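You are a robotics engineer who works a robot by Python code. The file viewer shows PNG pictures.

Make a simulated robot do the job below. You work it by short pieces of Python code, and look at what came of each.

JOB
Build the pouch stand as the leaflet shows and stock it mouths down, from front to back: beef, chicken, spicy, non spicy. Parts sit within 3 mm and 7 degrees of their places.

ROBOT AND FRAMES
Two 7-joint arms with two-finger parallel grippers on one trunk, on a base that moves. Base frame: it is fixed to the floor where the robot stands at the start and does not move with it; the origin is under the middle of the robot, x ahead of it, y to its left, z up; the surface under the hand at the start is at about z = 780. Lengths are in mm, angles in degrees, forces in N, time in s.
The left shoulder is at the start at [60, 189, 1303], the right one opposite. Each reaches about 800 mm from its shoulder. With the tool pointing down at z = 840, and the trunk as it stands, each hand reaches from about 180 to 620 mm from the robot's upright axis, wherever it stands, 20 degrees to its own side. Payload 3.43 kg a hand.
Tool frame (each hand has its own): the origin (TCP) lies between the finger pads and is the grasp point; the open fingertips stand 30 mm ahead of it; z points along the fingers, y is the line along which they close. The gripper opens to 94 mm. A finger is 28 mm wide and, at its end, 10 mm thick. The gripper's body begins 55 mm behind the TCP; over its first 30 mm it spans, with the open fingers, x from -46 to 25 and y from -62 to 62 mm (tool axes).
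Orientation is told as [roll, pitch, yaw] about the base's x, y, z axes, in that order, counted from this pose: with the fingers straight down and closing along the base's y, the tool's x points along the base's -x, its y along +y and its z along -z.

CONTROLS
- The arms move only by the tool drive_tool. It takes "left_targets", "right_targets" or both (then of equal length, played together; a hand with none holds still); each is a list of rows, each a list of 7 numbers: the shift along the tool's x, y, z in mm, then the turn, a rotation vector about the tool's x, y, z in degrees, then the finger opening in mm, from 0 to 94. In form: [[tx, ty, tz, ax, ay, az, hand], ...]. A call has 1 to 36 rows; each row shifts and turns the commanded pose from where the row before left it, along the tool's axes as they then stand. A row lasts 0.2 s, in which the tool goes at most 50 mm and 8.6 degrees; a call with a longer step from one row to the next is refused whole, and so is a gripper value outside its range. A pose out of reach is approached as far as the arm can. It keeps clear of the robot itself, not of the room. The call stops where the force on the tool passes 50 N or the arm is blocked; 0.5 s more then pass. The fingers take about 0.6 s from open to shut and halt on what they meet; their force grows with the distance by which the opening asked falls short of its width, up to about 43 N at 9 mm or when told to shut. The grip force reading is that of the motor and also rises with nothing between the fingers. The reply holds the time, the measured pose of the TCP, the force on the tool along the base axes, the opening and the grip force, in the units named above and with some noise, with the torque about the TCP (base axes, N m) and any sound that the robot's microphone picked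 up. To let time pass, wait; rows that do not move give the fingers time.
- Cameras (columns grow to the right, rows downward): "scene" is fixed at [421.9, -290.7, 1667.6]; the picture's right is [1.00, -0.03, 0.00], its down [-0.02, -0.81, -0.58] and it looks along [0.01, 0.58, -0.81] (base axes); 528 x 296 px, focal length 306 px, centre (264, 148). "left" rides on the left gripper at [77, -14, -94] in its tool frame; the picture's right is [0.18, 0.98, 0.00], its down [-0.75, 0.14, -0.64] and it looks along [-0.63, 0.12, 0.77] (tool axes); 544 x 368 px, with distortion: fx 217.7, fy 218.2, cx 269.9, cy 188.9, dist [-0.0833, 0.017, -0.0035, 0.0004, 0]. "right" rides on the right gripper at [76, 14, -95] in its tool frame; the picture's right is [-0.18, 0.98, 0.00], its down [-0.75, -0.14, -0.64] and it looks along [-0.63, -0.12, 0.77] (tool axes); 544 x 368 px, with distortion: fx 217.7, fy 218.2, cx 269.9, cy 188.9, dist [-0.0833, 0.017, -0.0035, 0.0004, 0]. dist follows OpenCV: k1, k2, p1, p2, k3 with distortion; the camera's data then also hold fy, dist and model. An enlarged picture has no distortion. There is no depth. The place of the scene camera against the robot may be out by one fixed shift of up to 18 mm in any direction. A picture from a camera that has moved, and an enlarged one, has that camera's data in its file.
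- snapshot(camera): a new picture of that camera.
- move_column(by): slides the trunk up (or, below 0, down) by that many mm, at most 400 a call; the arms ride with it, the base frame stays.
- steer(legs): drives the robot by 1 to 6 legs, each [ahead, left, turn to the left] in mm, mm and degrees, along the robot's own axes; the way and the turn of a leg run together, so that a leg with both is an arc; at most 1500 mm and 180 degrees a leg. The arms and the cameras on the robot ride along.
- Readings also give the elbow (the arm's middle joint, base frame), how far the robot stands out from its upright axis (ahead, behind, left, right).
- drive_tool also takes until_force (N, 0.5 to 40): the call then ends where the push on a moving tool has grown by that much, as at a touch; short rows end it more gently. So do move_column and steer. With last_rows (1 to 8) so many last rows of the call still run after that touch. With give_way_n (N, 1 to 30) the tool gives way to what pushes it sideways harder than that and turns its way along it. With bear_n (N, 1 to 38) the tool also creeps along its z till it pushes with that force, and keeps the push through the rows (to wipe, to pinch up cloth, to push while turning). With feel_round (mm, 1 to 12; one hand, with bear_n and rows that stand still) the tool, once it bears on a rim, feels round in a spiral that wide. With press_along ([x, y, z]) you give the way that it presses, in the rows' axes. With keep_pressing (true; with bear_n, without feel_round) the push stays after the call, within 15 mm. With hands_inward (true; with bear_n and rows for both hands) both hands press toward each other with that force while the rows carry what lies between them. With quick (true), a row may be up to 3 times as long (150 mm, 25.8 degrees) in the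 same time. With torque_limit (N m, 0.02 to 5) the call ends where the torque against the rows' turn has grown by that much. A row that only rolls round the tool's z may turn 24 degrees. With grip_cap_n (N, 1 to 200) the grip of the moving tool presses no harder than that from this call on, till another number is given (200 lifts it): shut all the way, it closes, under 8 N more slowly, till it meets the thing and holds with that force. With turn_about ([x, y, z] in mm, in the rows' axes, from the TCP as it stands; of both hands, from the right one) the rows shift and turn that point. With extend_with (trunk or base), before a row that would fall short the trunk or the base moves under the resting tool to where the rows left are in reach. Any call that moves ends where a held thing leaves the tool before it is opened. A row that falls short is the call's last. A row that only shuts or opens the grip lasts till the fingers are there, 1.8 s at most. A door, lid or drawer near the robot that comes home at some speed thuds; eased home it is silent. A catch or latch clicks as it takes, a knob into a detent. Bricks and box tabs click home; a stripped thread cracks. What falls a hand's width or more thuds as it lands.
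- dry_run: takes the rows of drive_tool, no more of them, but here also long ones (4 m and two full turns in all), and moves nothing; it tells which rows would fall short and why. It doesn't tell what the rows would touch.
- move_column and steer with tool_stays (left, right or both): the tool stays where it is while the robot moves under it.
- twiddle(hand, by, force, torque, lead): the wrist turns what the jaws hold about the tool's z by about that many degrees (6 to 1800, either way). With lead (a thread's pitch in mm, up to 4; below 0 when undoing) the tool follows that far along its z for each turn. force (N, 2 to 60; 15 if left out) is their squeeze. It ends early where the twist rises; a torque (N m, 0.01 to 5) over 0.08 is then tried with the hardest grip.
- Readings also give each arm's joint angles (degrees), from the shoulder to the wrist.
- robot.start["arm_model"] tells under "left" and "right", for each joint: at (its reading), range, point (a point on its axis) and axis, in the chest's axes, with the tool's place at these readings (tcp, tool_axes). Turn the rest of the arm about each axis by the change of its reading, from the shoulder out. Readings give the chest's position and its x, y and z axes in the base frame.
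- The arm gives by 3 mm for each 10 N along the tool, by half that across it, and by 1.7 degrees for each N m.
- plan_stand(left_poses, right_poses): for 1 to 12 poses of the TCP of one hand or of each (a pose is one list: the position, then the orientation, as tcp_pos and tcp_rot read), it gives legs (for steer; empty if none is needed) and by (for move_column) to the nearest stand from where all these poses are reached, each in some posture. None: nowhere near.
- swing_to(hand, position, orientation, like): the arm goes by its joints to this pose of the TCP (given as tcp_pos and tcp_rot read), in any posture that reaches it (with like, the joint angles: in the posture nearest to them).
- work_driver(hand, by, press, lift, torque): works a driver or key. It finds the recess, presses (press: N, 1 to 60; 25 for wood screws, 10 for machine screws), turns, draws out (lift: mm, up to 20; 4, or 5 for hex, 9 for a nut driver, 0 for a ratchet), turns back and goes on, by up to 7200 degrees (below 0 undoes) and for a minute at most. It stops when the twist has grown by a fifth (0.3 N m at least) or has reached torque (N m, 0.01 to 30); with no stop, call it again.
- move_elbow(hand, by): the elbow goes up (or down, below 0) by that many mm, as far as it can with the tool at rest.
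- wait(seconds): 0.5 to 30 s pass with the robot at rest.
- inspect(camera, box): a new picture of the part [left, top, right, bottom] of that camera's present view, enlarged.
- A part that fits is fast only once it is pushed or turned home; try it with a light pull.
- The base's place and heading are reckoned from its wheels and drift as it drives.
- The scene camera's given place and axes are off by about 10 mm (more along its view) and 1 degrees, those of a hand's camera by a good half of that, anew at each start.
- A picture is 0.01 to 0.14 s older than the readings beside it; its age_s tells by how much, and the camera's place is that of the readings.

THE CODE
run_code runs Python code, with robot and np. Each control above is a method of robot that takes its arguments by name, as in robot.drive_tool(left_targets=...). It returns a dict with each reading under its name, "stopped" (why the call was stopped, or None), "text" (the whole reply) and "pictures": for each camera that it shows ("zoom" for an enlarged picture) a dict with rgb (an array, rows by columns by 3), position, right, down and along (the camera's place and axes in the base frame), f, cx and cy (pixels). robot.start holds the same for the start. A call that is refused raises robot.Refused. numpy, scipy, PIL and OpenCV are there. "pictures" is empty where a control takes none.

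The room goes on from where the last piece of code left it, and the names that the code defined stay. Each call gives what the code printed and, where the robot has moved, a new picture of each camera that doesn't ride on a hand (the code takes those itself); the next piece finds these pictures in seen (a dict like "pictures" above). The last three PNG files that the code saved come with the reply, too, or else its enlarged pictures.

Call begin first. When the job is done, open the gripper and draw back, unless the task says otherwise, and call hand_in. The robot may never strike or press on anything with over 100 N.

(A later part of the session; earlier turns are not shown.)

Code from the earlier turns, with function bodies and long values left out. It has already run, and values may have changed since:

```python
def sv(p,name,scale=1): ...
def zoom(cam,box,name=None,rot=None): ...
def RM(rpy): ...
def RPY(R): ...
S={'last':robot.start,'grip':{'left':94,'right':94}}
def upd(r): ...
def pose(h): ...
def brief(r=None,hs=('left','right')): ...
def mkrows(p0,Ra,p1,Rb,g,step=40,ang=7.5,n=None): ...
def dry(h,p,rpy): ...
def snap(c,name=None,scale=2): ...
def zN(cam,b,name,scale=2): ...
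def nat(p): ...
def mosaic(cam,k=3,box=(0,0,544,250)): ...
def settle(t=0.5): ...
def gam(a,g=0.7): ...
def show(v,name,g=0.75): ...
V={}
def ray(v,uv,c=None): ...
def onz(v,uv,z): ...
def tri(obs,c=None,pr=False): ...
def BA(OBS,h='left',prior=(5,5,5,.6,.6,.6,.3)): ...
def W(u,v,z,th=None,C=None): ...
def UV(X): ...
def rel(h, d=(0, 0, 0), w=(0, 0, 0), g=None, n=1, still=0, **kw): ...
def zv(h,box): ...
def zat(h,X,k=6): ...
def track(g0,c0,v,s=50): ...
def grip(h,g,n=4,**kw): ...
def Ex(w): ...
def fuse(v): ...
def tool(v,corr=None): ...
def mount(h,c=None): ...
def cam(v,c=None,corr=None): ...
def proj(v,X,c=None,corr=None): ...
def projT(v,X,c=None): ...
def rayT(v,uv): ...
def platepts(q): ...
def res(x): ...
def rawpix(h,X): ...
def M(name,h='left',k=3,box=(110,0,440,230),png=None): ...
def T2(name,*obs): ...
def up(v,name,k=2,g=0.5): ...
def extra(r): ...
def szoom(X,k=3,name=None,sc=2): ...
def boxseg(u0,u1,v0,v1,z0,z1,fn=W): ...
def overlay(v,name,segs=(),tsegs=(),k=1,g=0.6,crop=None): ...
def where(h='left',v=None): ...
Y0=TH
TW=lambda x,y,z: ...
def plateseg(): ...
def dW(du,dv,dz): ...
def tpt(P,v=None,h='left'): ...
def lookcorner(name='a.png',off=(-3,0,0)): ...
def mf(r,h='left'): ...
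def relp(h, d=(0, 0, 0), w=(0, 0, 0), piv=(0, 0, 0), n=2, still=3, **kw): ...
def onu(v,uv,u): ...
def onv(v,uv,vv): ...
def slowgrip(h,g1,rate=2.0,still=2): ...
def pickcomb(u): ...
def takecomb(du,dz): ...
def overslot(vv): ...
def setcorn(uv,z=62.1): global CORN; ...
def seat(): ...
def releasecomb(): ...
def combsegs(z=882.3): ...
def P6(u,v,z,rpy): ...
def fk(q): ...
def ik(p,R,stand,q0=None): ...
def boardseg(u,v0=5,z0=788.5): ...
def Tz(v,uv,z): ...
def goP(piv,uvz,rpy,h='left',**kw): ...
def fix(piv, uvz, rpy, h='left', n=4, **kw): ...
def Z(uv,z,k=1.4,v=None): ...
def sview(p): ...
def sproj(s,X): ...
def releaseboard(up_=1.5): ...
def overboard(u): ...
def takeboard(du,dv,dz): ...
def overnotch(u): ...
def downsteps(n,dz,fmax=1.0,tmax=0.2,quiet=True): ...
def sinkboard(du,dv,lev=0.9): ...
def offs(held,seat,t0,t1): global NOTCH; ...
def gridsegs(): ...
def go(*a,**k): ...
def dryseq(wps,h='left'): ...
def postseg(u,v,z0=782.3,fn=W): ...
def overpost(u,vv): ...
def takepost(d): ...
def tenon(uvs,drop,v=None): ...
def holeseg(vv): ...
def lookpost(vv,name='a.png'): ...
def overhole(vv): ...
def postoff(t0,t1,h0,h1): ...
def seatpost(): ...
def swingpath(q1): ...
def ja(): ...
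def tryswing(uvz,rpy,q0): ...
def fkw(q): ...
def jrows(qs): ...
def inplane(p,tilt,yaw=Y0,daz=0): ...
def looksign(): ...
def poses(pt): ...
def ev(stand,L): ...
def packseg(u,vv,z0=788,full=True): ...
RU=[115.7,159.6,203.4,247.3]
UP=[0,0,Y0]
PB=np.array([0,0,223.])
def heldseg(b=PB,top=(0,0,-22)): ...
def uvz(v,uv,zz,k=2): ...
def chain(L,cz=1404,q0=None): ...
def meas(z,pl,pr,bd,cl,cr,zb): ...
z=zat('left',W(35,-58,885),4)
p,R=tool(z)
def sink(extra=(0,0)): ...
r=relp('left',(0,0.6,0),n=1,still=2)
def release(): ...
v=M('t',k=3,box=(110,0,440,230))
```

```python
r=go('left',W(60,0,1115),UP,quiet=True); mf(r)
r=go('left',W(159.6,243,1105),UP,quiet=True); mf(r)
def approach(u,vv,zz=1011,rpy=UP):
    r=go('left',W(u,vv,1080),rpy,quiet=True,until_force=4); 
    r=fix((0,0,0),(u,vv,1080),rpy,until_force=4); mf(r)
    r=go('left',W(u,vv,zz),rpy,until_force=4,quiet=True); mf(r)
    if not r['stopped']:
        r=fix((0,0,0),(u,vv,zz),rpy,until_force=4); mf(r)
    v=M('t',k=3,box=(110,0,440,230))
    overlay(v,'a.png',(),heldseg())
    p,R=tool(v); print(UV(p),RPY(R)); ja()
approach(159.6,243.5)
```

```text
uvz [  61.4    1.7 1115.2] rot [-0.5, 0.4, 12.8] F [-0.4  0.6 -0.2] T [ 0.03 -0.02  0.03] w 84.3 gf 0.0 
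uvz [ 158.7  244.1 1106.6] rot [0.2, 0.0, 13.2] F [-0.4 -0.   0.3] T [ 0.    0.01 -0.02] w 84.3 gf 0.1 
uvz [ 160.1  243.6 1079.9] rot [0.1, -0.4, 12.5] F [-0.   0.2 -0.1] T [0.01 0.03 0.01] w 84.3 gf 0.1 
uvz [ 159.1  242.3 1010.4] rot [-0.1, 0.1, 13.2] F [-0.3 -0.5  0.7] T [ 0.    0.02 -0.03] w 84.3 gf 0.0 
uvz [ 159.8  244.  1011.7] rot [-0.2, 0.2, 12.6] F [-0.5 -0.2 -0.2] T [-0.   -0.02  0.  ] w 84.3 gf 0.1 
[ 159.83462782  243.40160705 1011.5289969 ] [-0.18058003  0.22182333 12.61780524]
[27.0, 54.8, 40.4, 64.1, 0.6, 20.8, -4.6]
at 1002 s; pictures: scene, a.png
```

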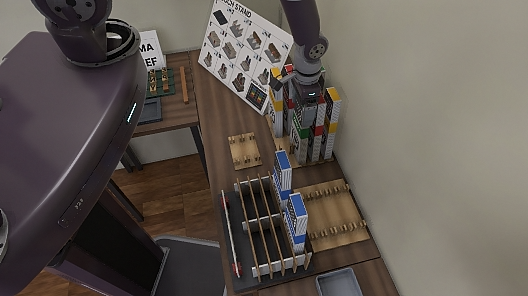

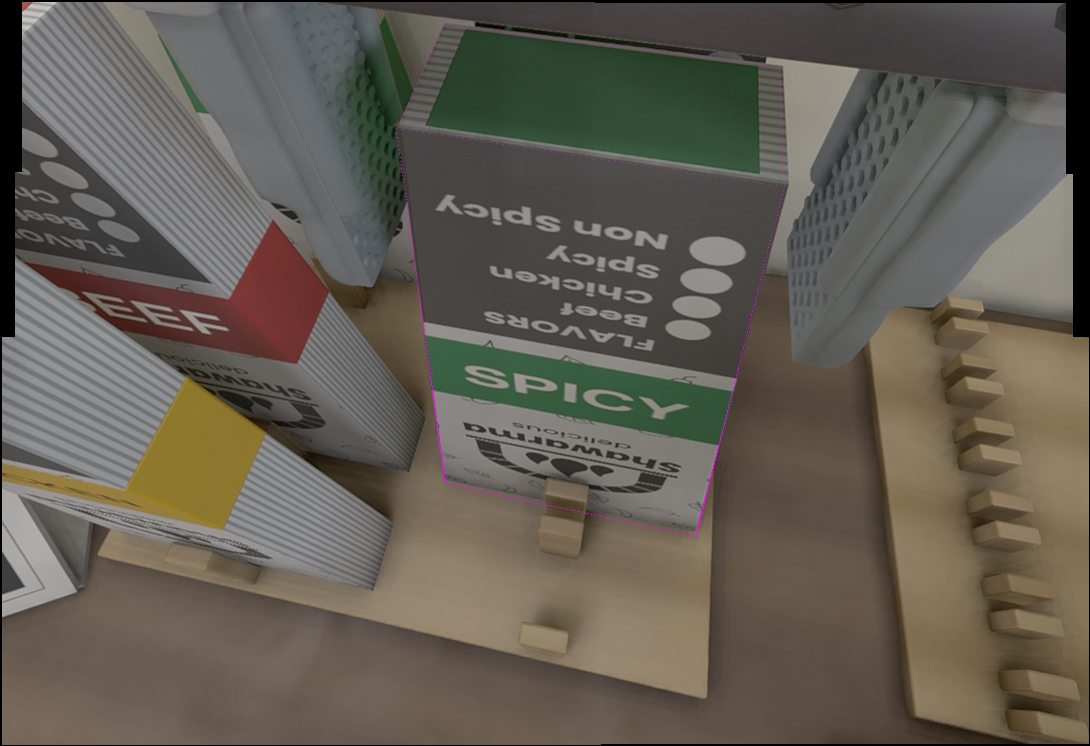

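```python
def take(u,vv):
    r=grip('left',50,n=6); mf(r)
    assert r['left_gripper_force']>35 and 64<r['left_gripper_width']<70
    r=relp('left',(0,0,8),n=2,still=3); mf(r)
    r=go('left',W(u,vv,1072),UP,until_force=5,quiet=True); mf(r)
    assert not r['stopped']
def hover(u,vv):
    r=go('left',W(u,vv,1112),UP,until_force=3,quiet=True); mf(r)
    assert not r['stopped']
    r=fix(PB,(u,vv,888),UP,until_force=3); mf(r)
    v=M('t',k=3,box=(110,0,440,230))
    overlay(v,'a.png',gridsegs(),heldseg())
    p,R=tool(v); print(UV(p),RPY(R),UV(p+R@PB)); ja()
    z=zat('left',W(u-12,vv,885),4); overlay(z,'b.png',k=2); return z
take(159.6,243.5)
r=go('left',W(157,243,1130),UP,step=25,quiet=True); mf(r)
r=go('left',W(2,235,1130),UP,step=25,quiet=True); mf(r)
r=go('left',W(2,59,1130),UP,step=25,quiet=True); mf(r)
z=hover(16,58.5)
```

```text
uvz [ 159.8  243.8 1011.8] rot [-0.1, 0.2, 12.6] F [-0.1 -0.3  0.1] T [ 0.05  0.01 -0.04] w 67.5 gf 43.1 
uvz [ 159.7  242.3 1019.4] rot [-0.2, 0.2, 12.6] F [ 0.2 -0.4 -1.9] T [0.03 0.01 0.  ] w 67.5 gf 42.6 
uvz [ 158.   244.7 1072.8] rot [0.2, 0.3, 13.2] F [-0.8  0.4 -1.8] T [0.   0.02 0.03] w 67.5 gf 42.9 
uvz [ 156.8  244.1 1129.8] rot [0.0, -0.3, 12.6] F [ 0.1  0.9 -2.7] T [-0.    0.03  0.02] w 66.3 gf 43.5 
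uvz [   2.9  233.2 1129.4] rot [0.0, 0.0, 13.1] F [ 0.2  0.3 -2.8] T [ 0.   -0.03 -0.01] w 66.3 gf 43.0 
uvz [   3.3   59.3 1129.8] rot [0.1, 0.0, 13.1] F [-0.3  0.6 -2.6] T [0.01 0.03 0.02] w 66.3 gf 43.0 
uvz [  15.1   58.2 1112.9] rot [-0.1, -0.3, 12.5] F [ 0.9 -0.  -3.4] T [0.03 0.02 0.  ] w 66.3 gf 43.5 
uvz [  17.2   59.2 1112.1] rot [-0.3, 0.1, 13.0] F [ 0.1 -0.2 -2. ] T [0.01 0.04 0.03] w 66.3 gf 43.3 
[  17.01659686   58.89555618 1111.91152022] [-0.25814709  0.08452047 13.04084272] [ 16.68971326  57.89015279 888.91402626]
[-6.8, 22.9, 49.8, 95.8, 1.8, 11.4, 28.5]
at 1017 s; pictures: scene, a.png, b.png
```

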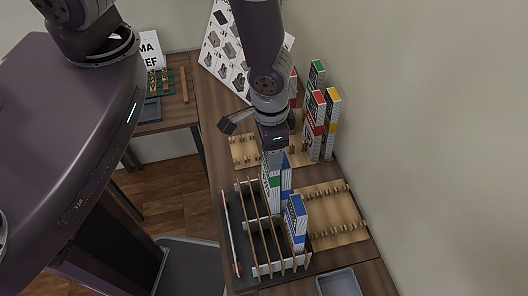

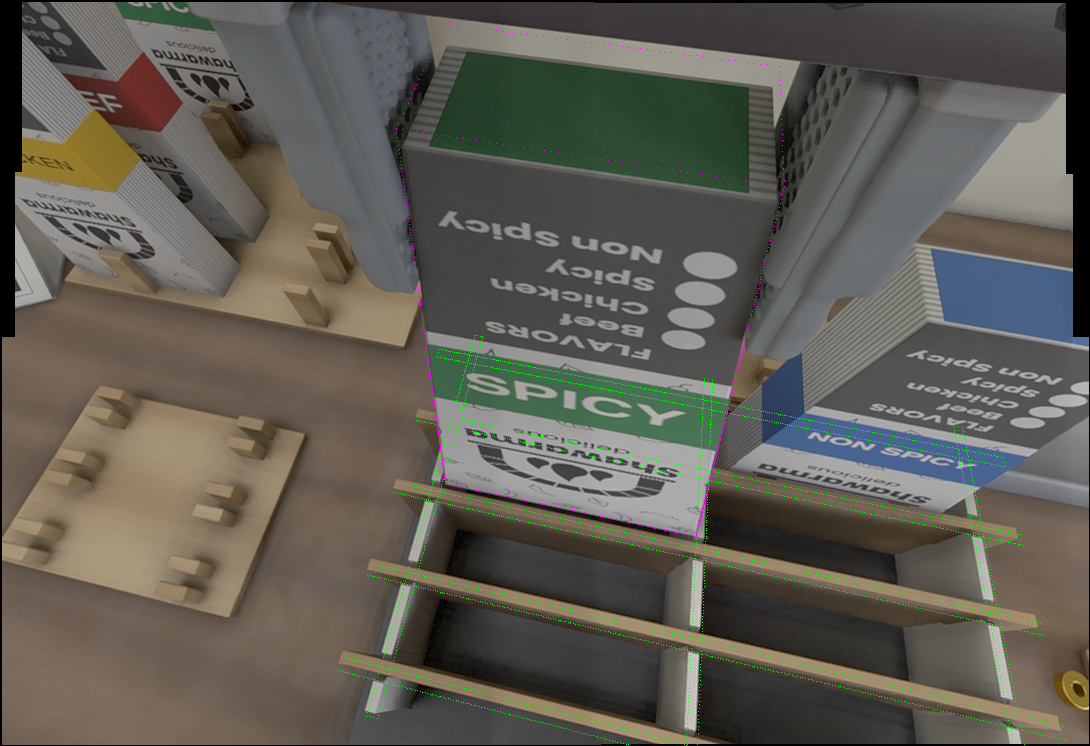

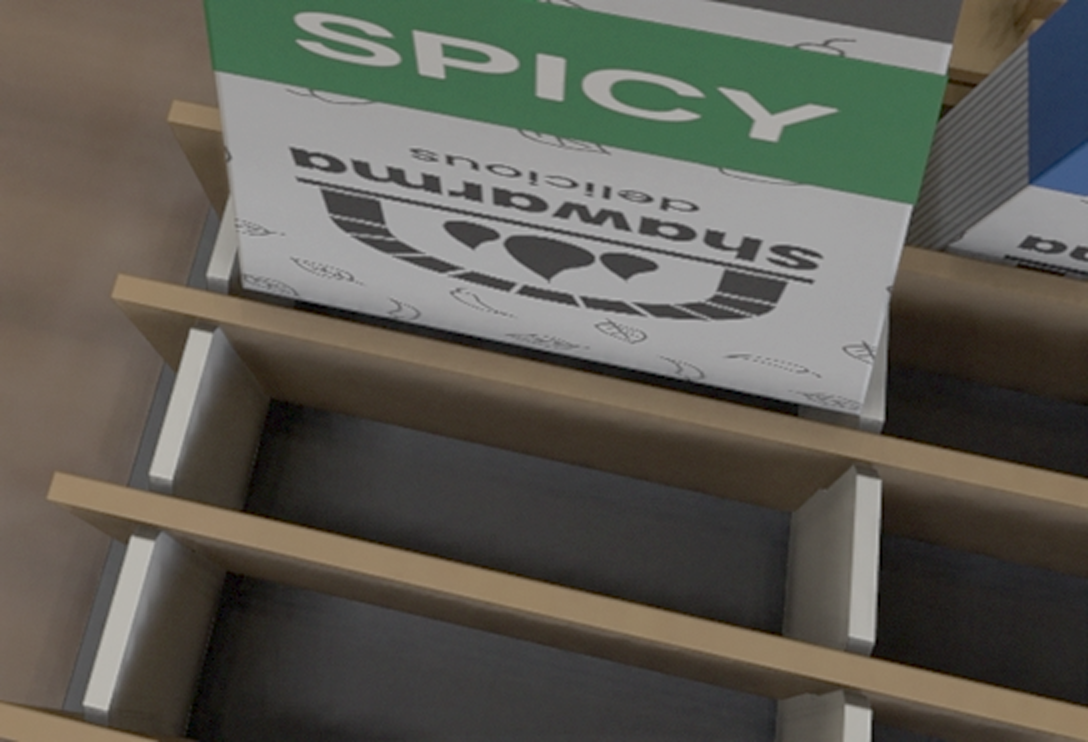

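```python
for uv in [(405,147),(775,197),(446,46),(773,87)]: print(Tz(V['t'],uv,-16.5))
d=meas(z,(243,287),(860,416),[(117,275),(600,374),(1088,477)],[(213,330),(172,478)],[(858,476),(849,638)],883.4)
```

```text
[ 10.9799483   28.04957198 -16.5       ]
[  9.9135219  -28.14557511 -16.5       ]
[-12.39334524  28.62815898 -16.5       ]
[-12.83923431 -28.31199123 -16.5       ]
pack [  5.3 113.  883.4] [  6.    3.2 883.4] w 109.8 cell [116.4 116.3] [2.8 3. ] board [3.1 4.1 4.5]
du -0.27 dv 1.52 dyaw 0.1
at 1017 s; pictures: none, as the robot has not moved
```

```python
def sink(zt=1025.3,extra=(0,0),n0=5):
    if not downsteps(n0,2.0,fmax=-0.5,tmax=0.25): return False
    zc=UV(S['last']['left_tcp_pos'])[2]; dz=(zc-zt-4)/2
    for i in range(2):
        r=relp('left',(extra[0]/2,extra[1]/2,-dz),n=7,still=3,until_force=3); f,t=mf(r)
        if r['stopped']: return False
    for i in range(9):
        r=relp('left',(0,0,-1.2),n=1,still=3); f,t=mf(r)
        if f[2]>0.5: break
    mf(settle()); return True
r=relp('left',(-0.2,1.6,0),n=2,still=3); mf(r)
print(sink(1031,n0=4)); ja()
v=M('t',k=3,box=(110,0,440,230)); overlay(v,'a.png',gridsegs())
```

```text
uvz [  15.7   60.1 1110.5] rot [-0.3, 0.1, 13.0] F [-0.2 -0.4 -2.1] T [ 0.01 -0.02  0.  ] w 66.3 gf 42.9 
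uvz [  16.5   60.9 1103.6] rot [-0.3, 0.1, 13.0] F [ 0.2  0.2 -2.4] T [-0.01 -0.02 -0.03] w 66.3 gf 43.0 
uvz [  16.7   60.8 1069.1] rot [-0.3, 0.1, 13.0] F [-0.3 -0.  -2.6] T [ 0.02  0.02 -0.03] w 66.3 gf 43.3 
uvz [  16.7   60.6 1035.2] rot [-0.3, 0.1, 13.0] F [ 0.   0.2 -2.1] T [-0.04  0.01  0.  ] w 66.3 gf 43.0 
uvz [  15.8   61.6 1033.8] rot [-0.3, 0.1, 13.0] F [-0.  -0.2 -2.1] T [ 0.01 -0.02  0.01] w 66.3 gf 43.0 
uvz [  17.    61.5 1032.9] rot [-0.3, 0.1, 13.0] F [-0.2  0.3 -2. ] T [0.01 0.01 0.02] w 66.3 gf 42.6 
uvz [  14.9   60.9 1031.1] rot [-0.3, 0.1, 13.0] F [-0.2  0.1 -2.1] T [ 0.01 -0.02 -0.05] w 66.3 gf 42.8 
uvz [  16.    61.2 1030.7] rot [-0.2, 0.0, 13.0] F [ 0.1  0.1 -0.2] T [ 0.01  0.01 -0.01] w 66.3 gf 42.6 
uvz [  16.2   60.9 1030.5] rot [-0.1, 0.1, 13.1] F [0.4 0.1 3.1] T [ 0.55 -0.28 -0.01] w 66.3 gf 43.2 
uvz [  16.3   60.7 1030.5] rot [-0.2, 0.1, 13.1] F [0.  0.4 2.4] T [ 0.58 -0.17  0.02] w 66.3 gf 43.1 
True
[-6.7, 38.5, 52.1, 85.5, 2.0, 4.0, 28.3]
at 1031 s; pictures: scene, a.png
```

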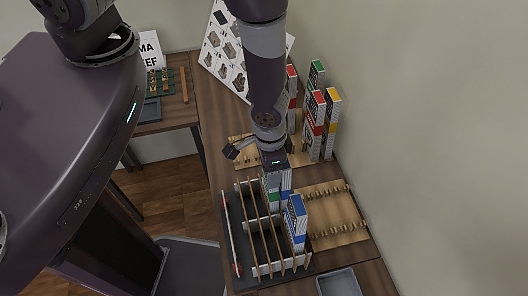

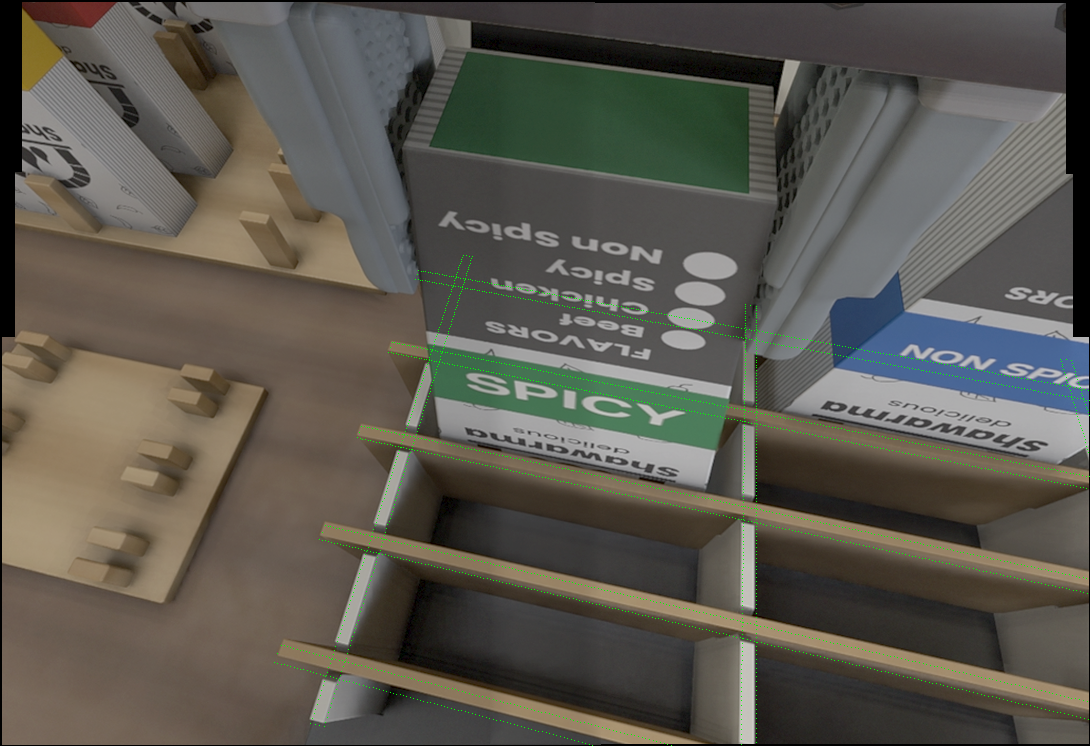

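```python
release()
v=M('t',k=3,box=(110,0,440,230))
overlay(v,'a.png',gridsegs()+packseg(16.3,59.5,z0=802.35))
chain([(243,369,1100,-9),(243,369,1011,-9),(243,369,1001,-9),(243,369,1150,-9),(243,369,1275,-9),(120,150,1290,-9),(12,-58,1290,-9),(12,-58,1120,-9),(12,-58,1025,-9),(12,-58,1025,-9,1300),(12,-58,1025,-9,1250),(-19,-58,1025,-9,1250)],cz=1415)
```

```text
uvz [  16.3   60.8 1030.5] rot [-0.2, 0.1, 13.1] F [0.3 0.4 2.8] T [0.05 0.04 0.  ] w 66.3 gf 42.7 
uvz [  16.4   60.8 1030.9] rot [-0.1, 0.2, 13.1] F [ 0.   0.2 -0.2] T [ 0.01 -0.    0.02] w 83.8 gf 0.1 
uvz [  16.1   60.8 1103.8] rot [-0.1, 0.2, 13.1] F [-0.1 -0.1  0.2] T [-0.03 -0.03  0.  ] w 83.8 gf 0.1 
(243, 369, 1100, -9) 0.0 22 [ 41.  52.  37.  50.   5.  33. -22.]
(243, 369, 1011, -9) 0.0 24 [ 41.  67.  39.  34.   5.  31. -22.]
(243, 369, 1001, -9) 0.0 21 [ 41.  69.  45.  24.   5.  34. -22.]
(243, 369, 1150, -9) 0.0 20 [ 41.  47.  31.  59.   5.  35. -22.]
(243, 369, 1275, -9) 0.0 11 [ 41.  49.  -6.  84.   4.  44. -21.]
(120, 150, 1290, -9) 0.0 27 [ 12.  21.   6. 116.  -4.  28.  14.]
(12, -58, 1290, -9) 0.0 21 [-27.  16.  19. 105. -12.  34.  59.]
(12, -58, 1120, -9) 0.0 40 [-27.  29.  44.  87. -27.  15.  75.]
(12, -58, 1025, -9) 0.1 25 [-27.  36.  70.  55. -26.  16.  74.]
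(12, -58, 1025, -9, 1300) 0.0 20 [-27.  10.  75.  63. -15.  27.  63.]
(12, -58, 1025, -9, 1250) 0.0 20 [-27.   2.  73.  67. -12.  33.  60.]
(-19, -58, 1025, -9, 1250) 0.0 20 [-31.   2.  67.  78. -15.  29.  67.]
at 1038 s; pictures: scene, a.png
```

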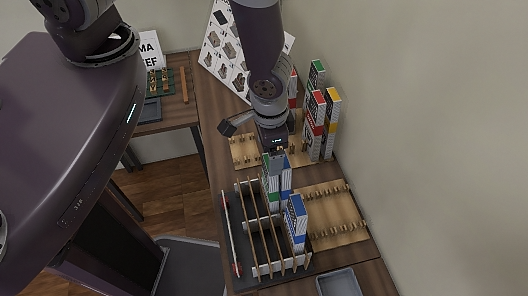

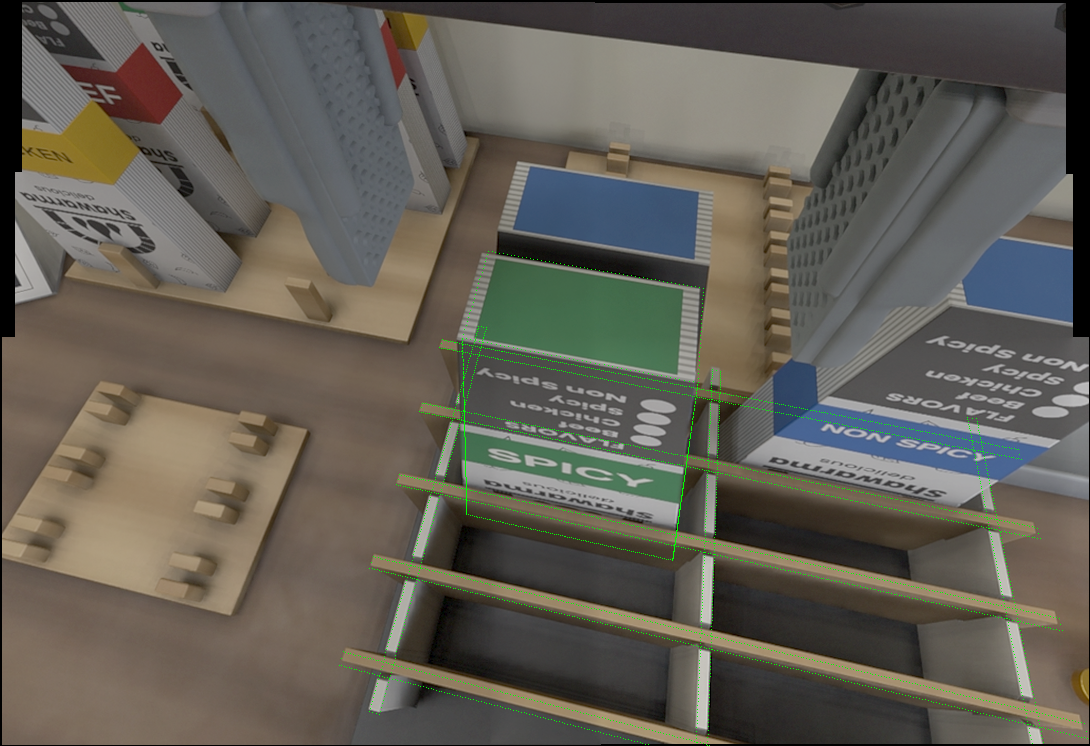

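```python
PI=[0,-10,Y0]
r=go('left',W(40,120,1120),UP,quiet=True); mf(r)
r=go('left',W(200,369,1110),PI,quiet=True); mf(r); ja()
r=go('left',W(236,369,1085),PI,quiet=True,until_force=3); mf(r)
r=fix((0,0,0),(239,369,1085),PI,until_force=3); mf(r)
v=M('t',k=3,box=(110,0,440,230))
overlay(v,'a.png',packseg(RU[3],369,full=True)+packseg(RU[1],369,full=False))
p,R=tool(v); print(UV(p),RPY(R)); ja()
szoom(W(240,368,1130),4,'s.png')
```

```text
uvz [  40.8  119.9 1120.2] rot [-0.1, 0.3, 13.2] F [-0.2  0.5  0.1] T [0. 0. 0.] w 83.8 gf 0.1 
uvz [ 201.3  370.  1111. ] rot [0.1, -10.5, 12.7] F [-0.1 -0.2  0.4] T [-0.01  0.04  0.  ] w 83.8 gf 0.1 
[43.2, 43.0, 36.8, 68.6, 9.5, 22.0, -28.7]
uvz [ 235.   367.2 1083.4] rot [0.0, -10.0, 12.6] F [-0.7 -0.   0.2] T [-0.02 -0.01 -0.01] w 83.8 gf 0.0 
uvz [ 239.1  370.1 1087.2] rot [0.0, -10.0, 13.1] F [-0.1 -0.1  0.1] T [ 0.03 -0.02 -0.01] w 83.8 gf 0.0 
[ 238.8491193   369.41352596 1086.23099503] [-0.01242591 -9.97889546 13.09979051]
[41.7, 54.6, 30.7, 58.0, 6.9, 27.3, -24.0]
at 1046 s; pictures: scene, a.png, s.png
```

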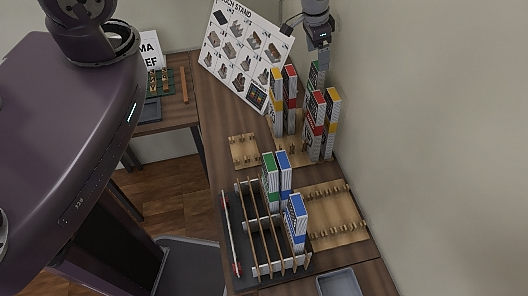

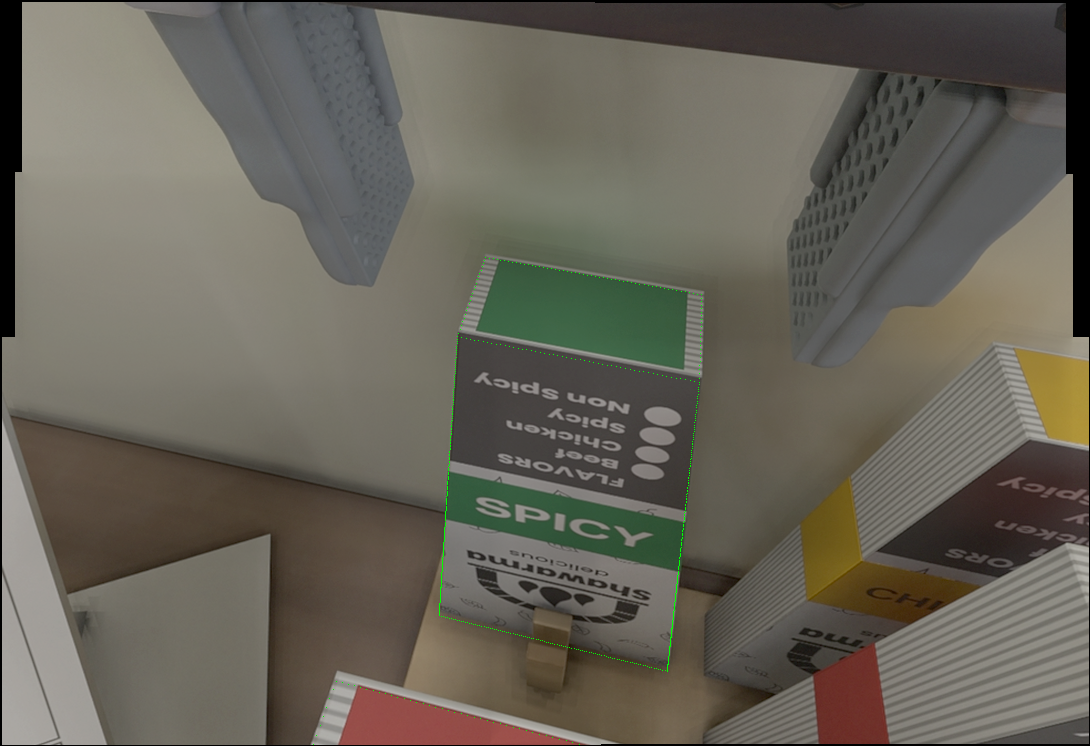

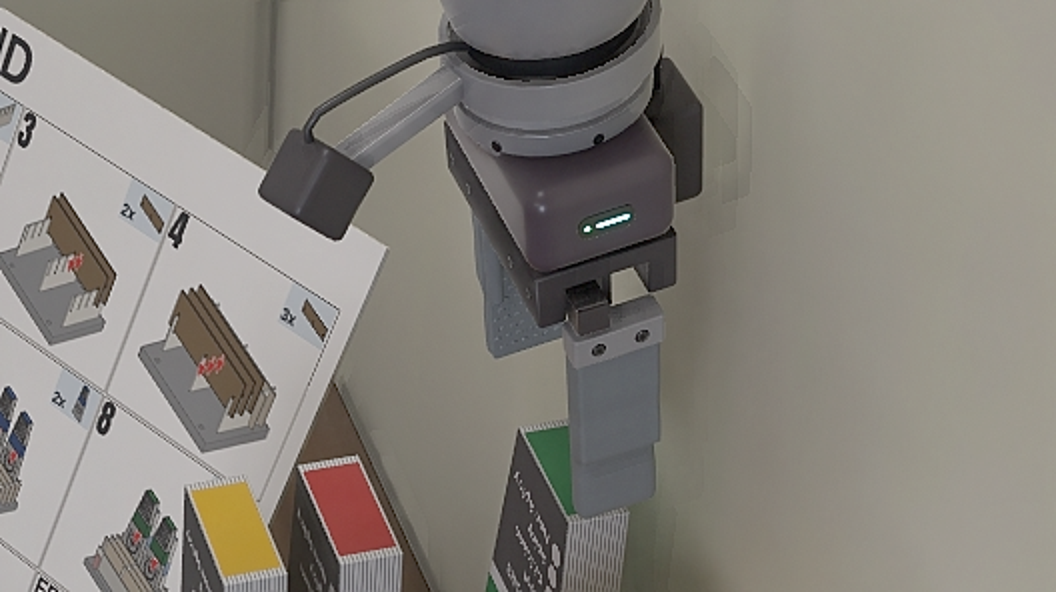

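```python
r=go('left',W(240,369,1010),PI,quiet=True,until_force=3); mf(r)
assert not r['stopped']
r=fix((0,0,0),(240.7,369,1010),PI,until_force=3); mf(r)
v=M('t',k=3,box=(110,0,440,290))
overlay(v,'a.png',packseg(RU[3],369,full=True))
p,R=tool(v); print(UV(p),RPY(R)); ja()
szoom(W(240,368,1060),5,'s.png')
```

```text
uvz [ 238.3  367.5 1009.7] rot [-0.1, -9.7, 13.1] F [ 0.4 -0.3 -0.5] T [ 0.01 -0.01  0.  ] w 83.8 gf 0.1 
uvz [ 241.7  371.6 1009.6] rot [-0.1, -9.8, 12.6] F [-0.1 -0.5 -0.2] T [-0.02  0.03 -0.02] w 83.8 gf 0.0 
[ 241.74538392  370.4220021  1009.27974662] [-0.04880825 -9.7960553  12.55382762]
[41.7, 69.5, 27.9, 48.1, 7.5, 25.4, -25.2]
at 1053 s; pictures: scene, a.png, s.png
```

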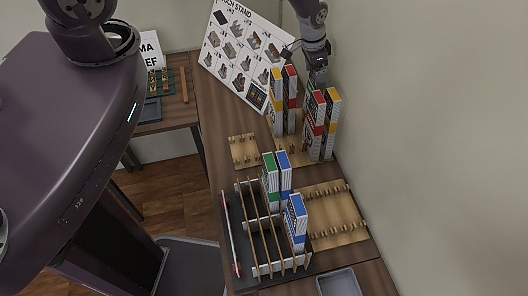

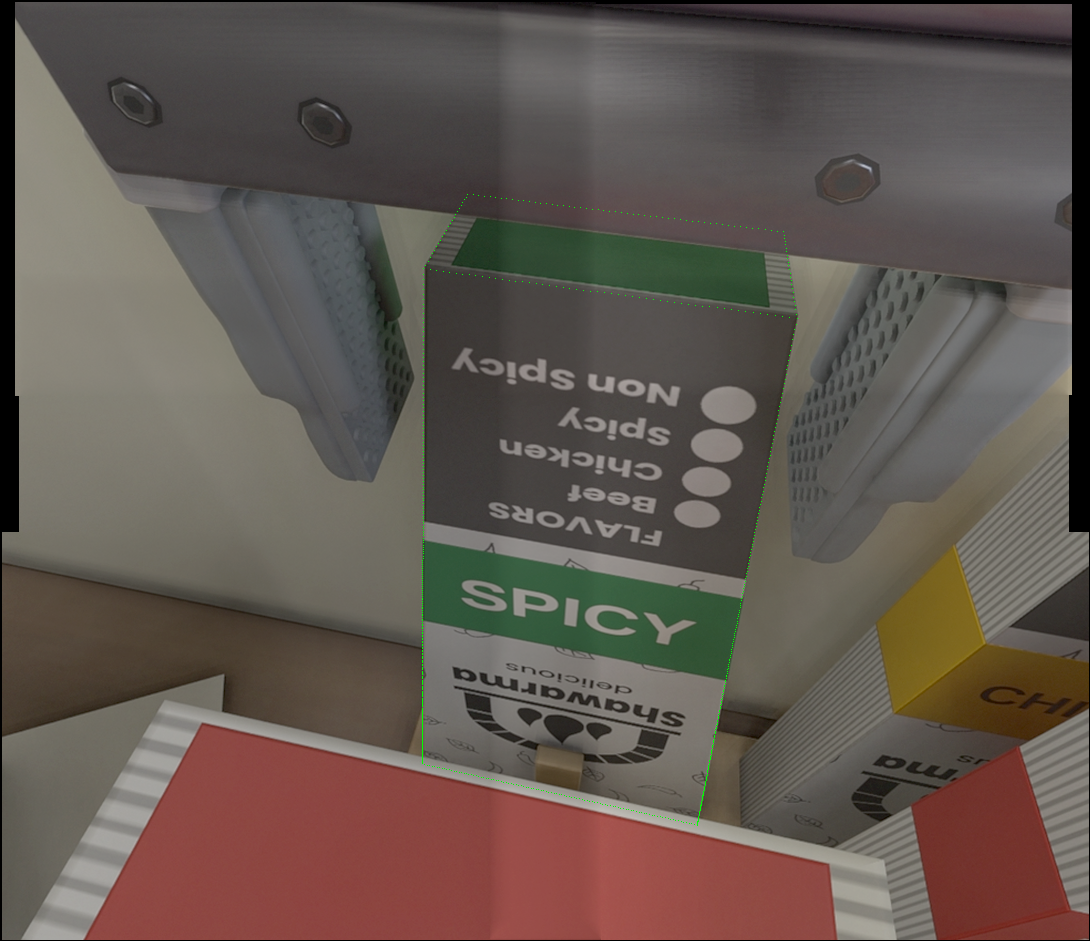

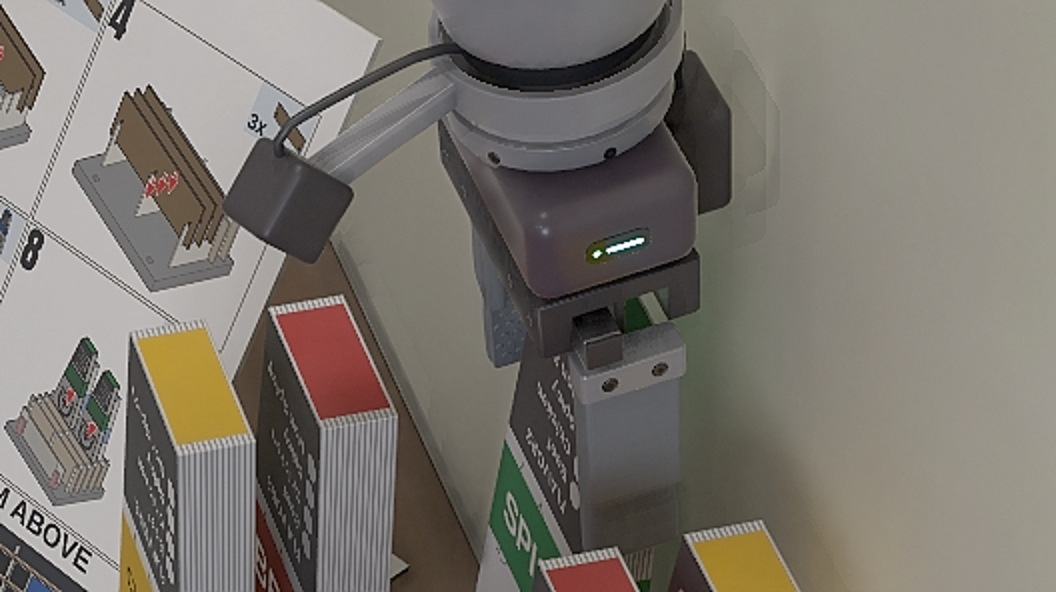

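```python
r=relp('left',(-0.3,-1.5,0),(0,0,0.3),n=2,still=3); mf(r)
r=grip('left',50,n=6); mf(r)
v=M('t',k=3,box=(110,0,440,230)); p,R=tool(v)
def inhand(u,vv,p,R):
    return [(R.T@(A-p),R.T@(B-p)) for A,B in packseg(u,vv)], R.T@(W(u,vv,788)-p)
HS,PBt=inhand(247.6,369,p,R); print(PBt)
overlay(v,'b.png',(),HS)
assert r['left_gripper_force']>35
r=relp('left',(-0.5,0,8),n=2,still=3); mf(r)
r=relp('left',(0,0,55),n=6,still=3,until_force=4); mf(r)
v=M('t',k=3,box=(110,0,440,230))
overlay(v,'a.png',(),HS); ja()
```

```text
uvz [ 241.7  369.2 1010.8] rot [0.0, -9.7, 13.1] F [-0.   0.  -0.3] T [-0.02  0.02 -0.01] w 83.8 gf 0.0 
uvz [ 241.6  368.5 1011.5] rot [-0.2, -9.9, 13.3] F [0.1 0.1 0.6] T [-0.04 -0.01  0.03] w 67.7 gf 43.1 
[ 32.93972649   0.87037508 220.17870251]
uvz [ 241.3  368.4 1017. ] rot [-0.1, -9.8, 13.2] F [-0.1 -0.4 -2.4] T [ 0.01 -0.    0.  ] w 67.7 gf 43.1 
uvz [ 241.2  370.2 1070.8] rot [-0.1, -9.8, 13.3] F [-0.  -0.2 -2.5] T [0.01 0.03 0.01] w 67.7 gf 43.0 
[41.7, 57.4, 30.2, 56.3, 7.1, 26.9, -24.2]
at 1060 s; pictures: scene, b.png, a.png
```

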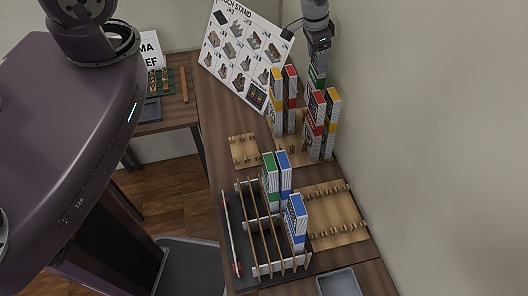

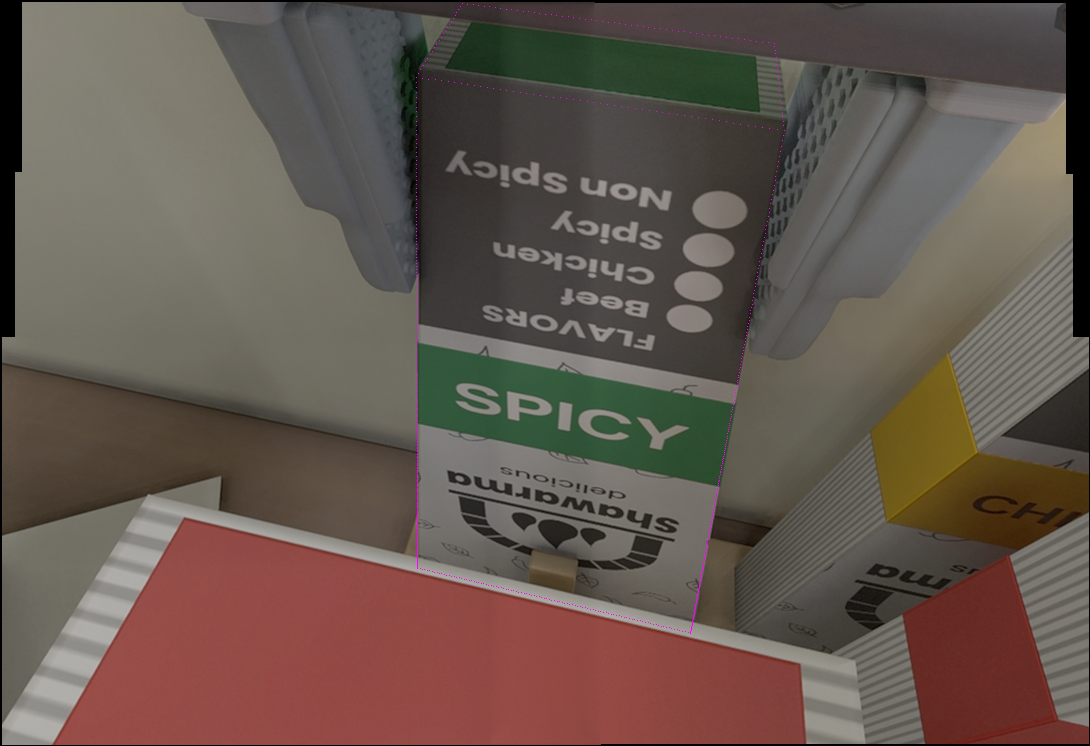

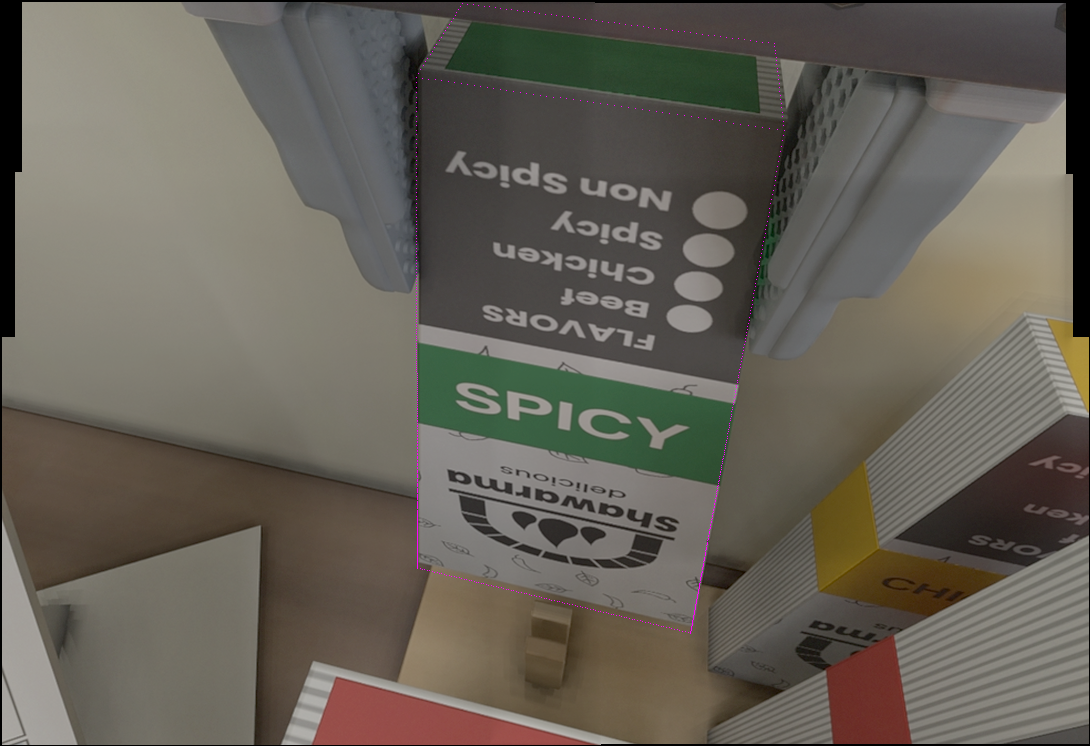

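```python
PBt=PBt+np.array([-1.2,0,0])
r=goP(PBt,(225,369,852),PI,until_force=4,quiet=True); mf(r); assert not r['stopped']
r=goP(PBt,(225,369,1000),PI,until_force=4,quiet=True); mf(r); assert not r['stopped']; ja()
r=goP(PBt,(222,369,1052),PI,step=10,quiet=True); mf(r); ja()
v=M('t',k=3,box=(110,0,440,230))
overlay(v,'a.png',(),HS); p,R=tool(v); print(UV(p+R@PBt))
Rp=RM(PI)
dryseq([(W(*q)-Rp@PBt,PI) for q in [(160,300,1062),(-15,150,1065),(-15,-58,1065)]])
```

```text
uvz [ 216.9  366.6 1075.3] rot [-0.2, -9.8, 12.6] F [ 0.2  0.5 -3. ] T [0.01 0.01 0.  ] w 67.7 gf 43.4 
uvz [ 219.3  369.2 1223.9] rot [0.3, -10.2, 13.1] F [-0.3 -0.2 -1.6] T [-0.03  0.02  0.01] w 67.7 gf 43.0 
[42.4, 32.3, 30.3, 72.1, 5.3, 35.7, -23.0]
uvz [ 213.4  367.5 1274.7] rot [-0.2, -9.9, 12.6] F [-0.2 -0.2 -2.7] T [ 0.03 -0.02 -0.02] w 67.7 gf 42.8 
[42.6, 27.3, 27.7, 73.6, 5.4, 42.1, -23.3]
[ 220.91763656  367.71259287 1051.40957216]
12 every row is in reach
at 1070 s; pictures: scene, a.png
```

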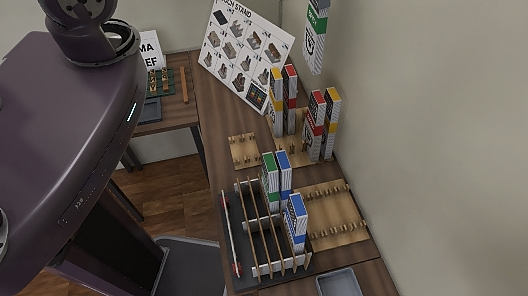

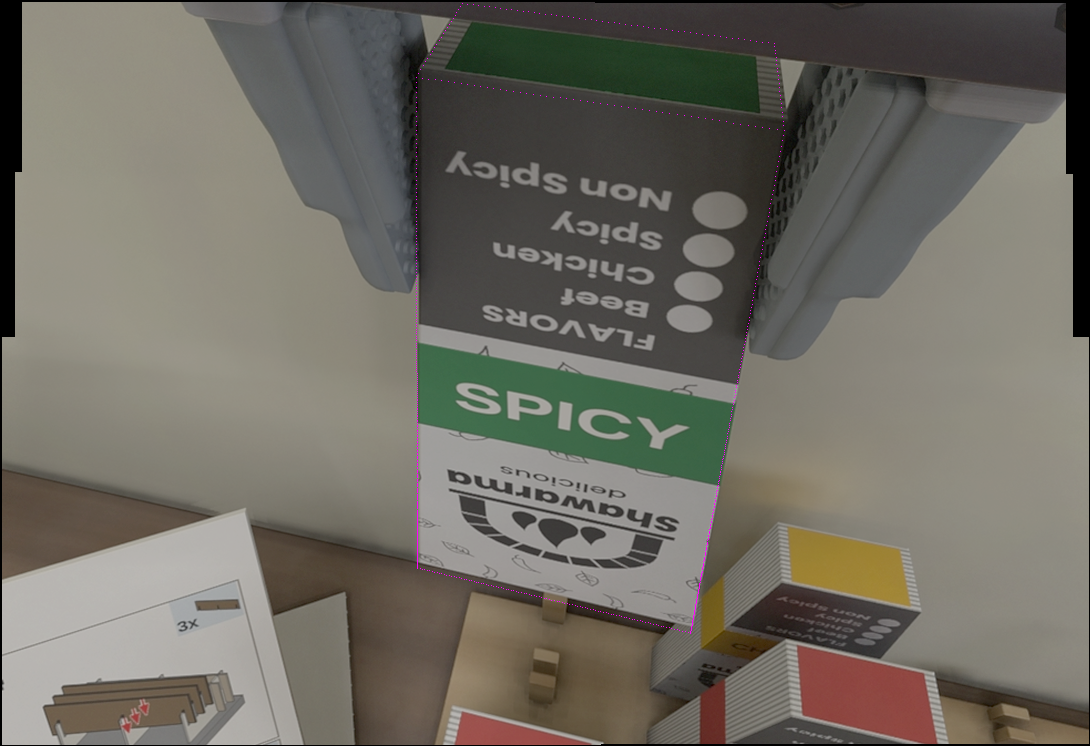

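```python
r=goP(PBt,(200,330,1066),PI,step=12,quiet=True); mf(r); ja()
r=goP(PBt,(80,150,1074),PI,step=16,quiet=True); mf(r); ja(); assert r['left_gripper_width']>66.8
r=goP(PBt,(0,-59,1074),PI,step=16,quiet=True); mf(r); ja(); assert r['left_gripper_width']>66.8
r=upd(robot.move_column(by=-150,until_force=4)); mf(r); ja(); print(r['chest position'])
v=M('t',k=3,box=(110,0,440,230))
overlay(v,'a.png',gridsegs(),HS); p,R=tool(v); print(UV(p+R@PBt))
```

```text
uvz [ 192.7  328.7 1287.9] rot [-0.1, -10.1, 13.2] F [ 0.2 -0.  -2.6] T [0.05 0.03 0.01] w 67.7 gf 42.7 
[38.5, 19.5, 30.1, 81.2, 4.3, 39.5, -18.1]
uvz [  73.   148.7 1295. ] rot [0.0, -10.1, 12.7] F [ 0.2 -0.  -1.3] T [-0.02  0.   -0.01] w 67.7 gf 43.2 
[10.0, -5.0, 37.8, 108.5, -4.7, 28.9, 17.1]
uvz [  -7.1  -59.5 1298. ] rot [0.2, -10.2, 13.2] F [ 0.2  0.9 -1.1] T [0.03 0.04 0.  ] w 67.7 gf 42.5 
[-29.4, 3.3, 36.4, 97.2, -13.2, 37.8, 63.1]
uvz [  -6.5  -59.5 1147. ] rot [0.3, -10.1, 13.2] F [ 0.6  0.1 -2.3] T [ 0.03  0.02 -0.01] w 67.7 gf 43.1 
[-29.4, 3.4, 36.6, 97.3, -13.4, 37.4, 63.3]
[43.7, 20.9, 1267.2]
[  0.74417845 -57.68846175 925.00442321]
at 1089 s; pictures: scene, a.png
```

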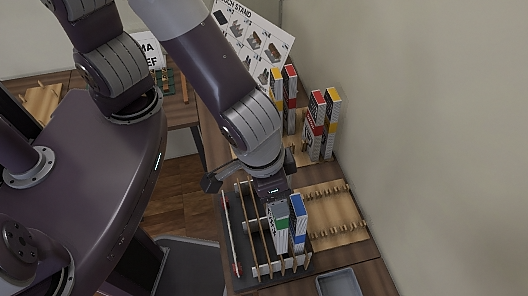

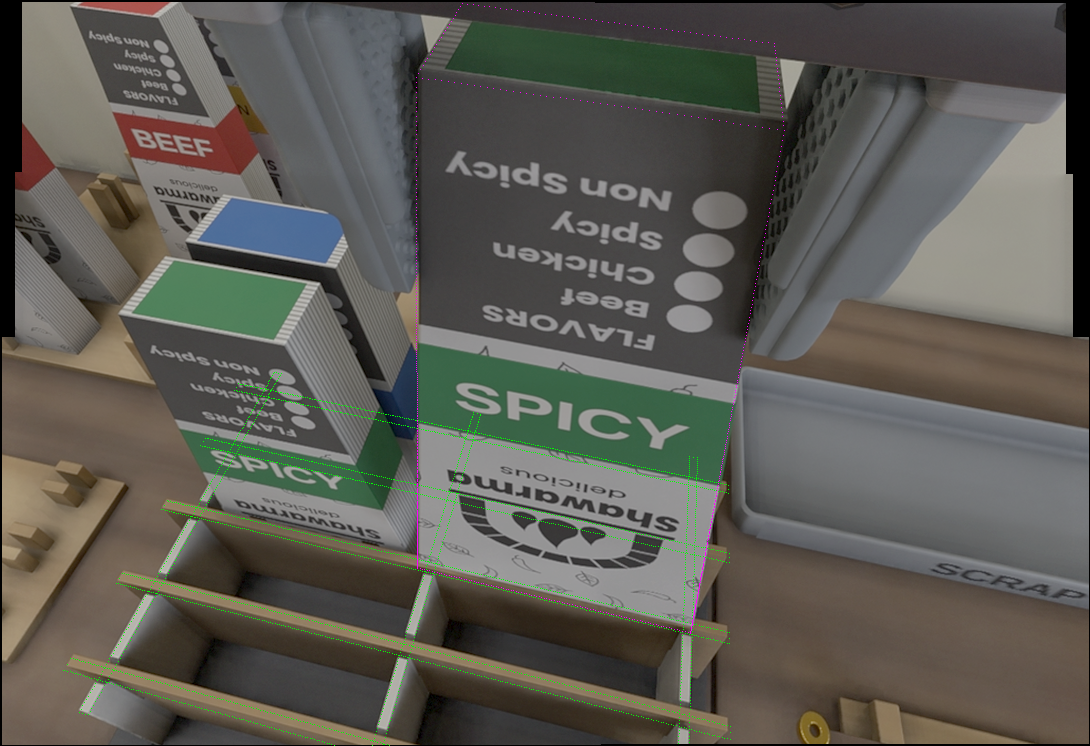

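```python
def hoverP(u,vv,piv,rpy,hs,zz=889):
    r=goP(piv,(u,vv,zz+1),rpy,until_force=3,quiet=True); mf(r)
    assert not r['stopped']
    r=fix(piv,(u,vv,zz),rpy,until_force=3); mf(r)
    v=M('t',k=3,box=(110,0,440,230))
    overlay(v,'a.png',gridsegs(),hs)
    p,R=tool(v); print(UV(p),RPY(R),UV(p+R@piv)); ja()
    z=zat('left',W(u-12,vv,885),4); overlay(z,'b.png',k=2); return z
z=hoverP(16.3,-58,PBt,PI,HS)
```

```text
uvz [  10.4  -59.3 1113.3] rot [-0.2, -9.9, 12.7] F [ 0.3 -0.6 -1.9] T [ 0.01  0.01 -0.03] w 67.7 gf 43.6 
uvz [   8.5  -59.2 1110. ] rot [-0.2, -9.9, 12.7] F [-0.4  0.5 -2.1] T [-0.03 -0.   -0.02] w 67.7 gf 42.9 
[   8.91381479  -59.24312735 1111.08262921] [-0.1914546  -9.82122189 12.69605604] [ 15.19687695 -59.13333054 888.71505085]
[-27.1, 8.4, 39.0, 95.1, -14.1, 31.8, 61.9]
at 1094 s; pictures: scene, a.png, b.png
```

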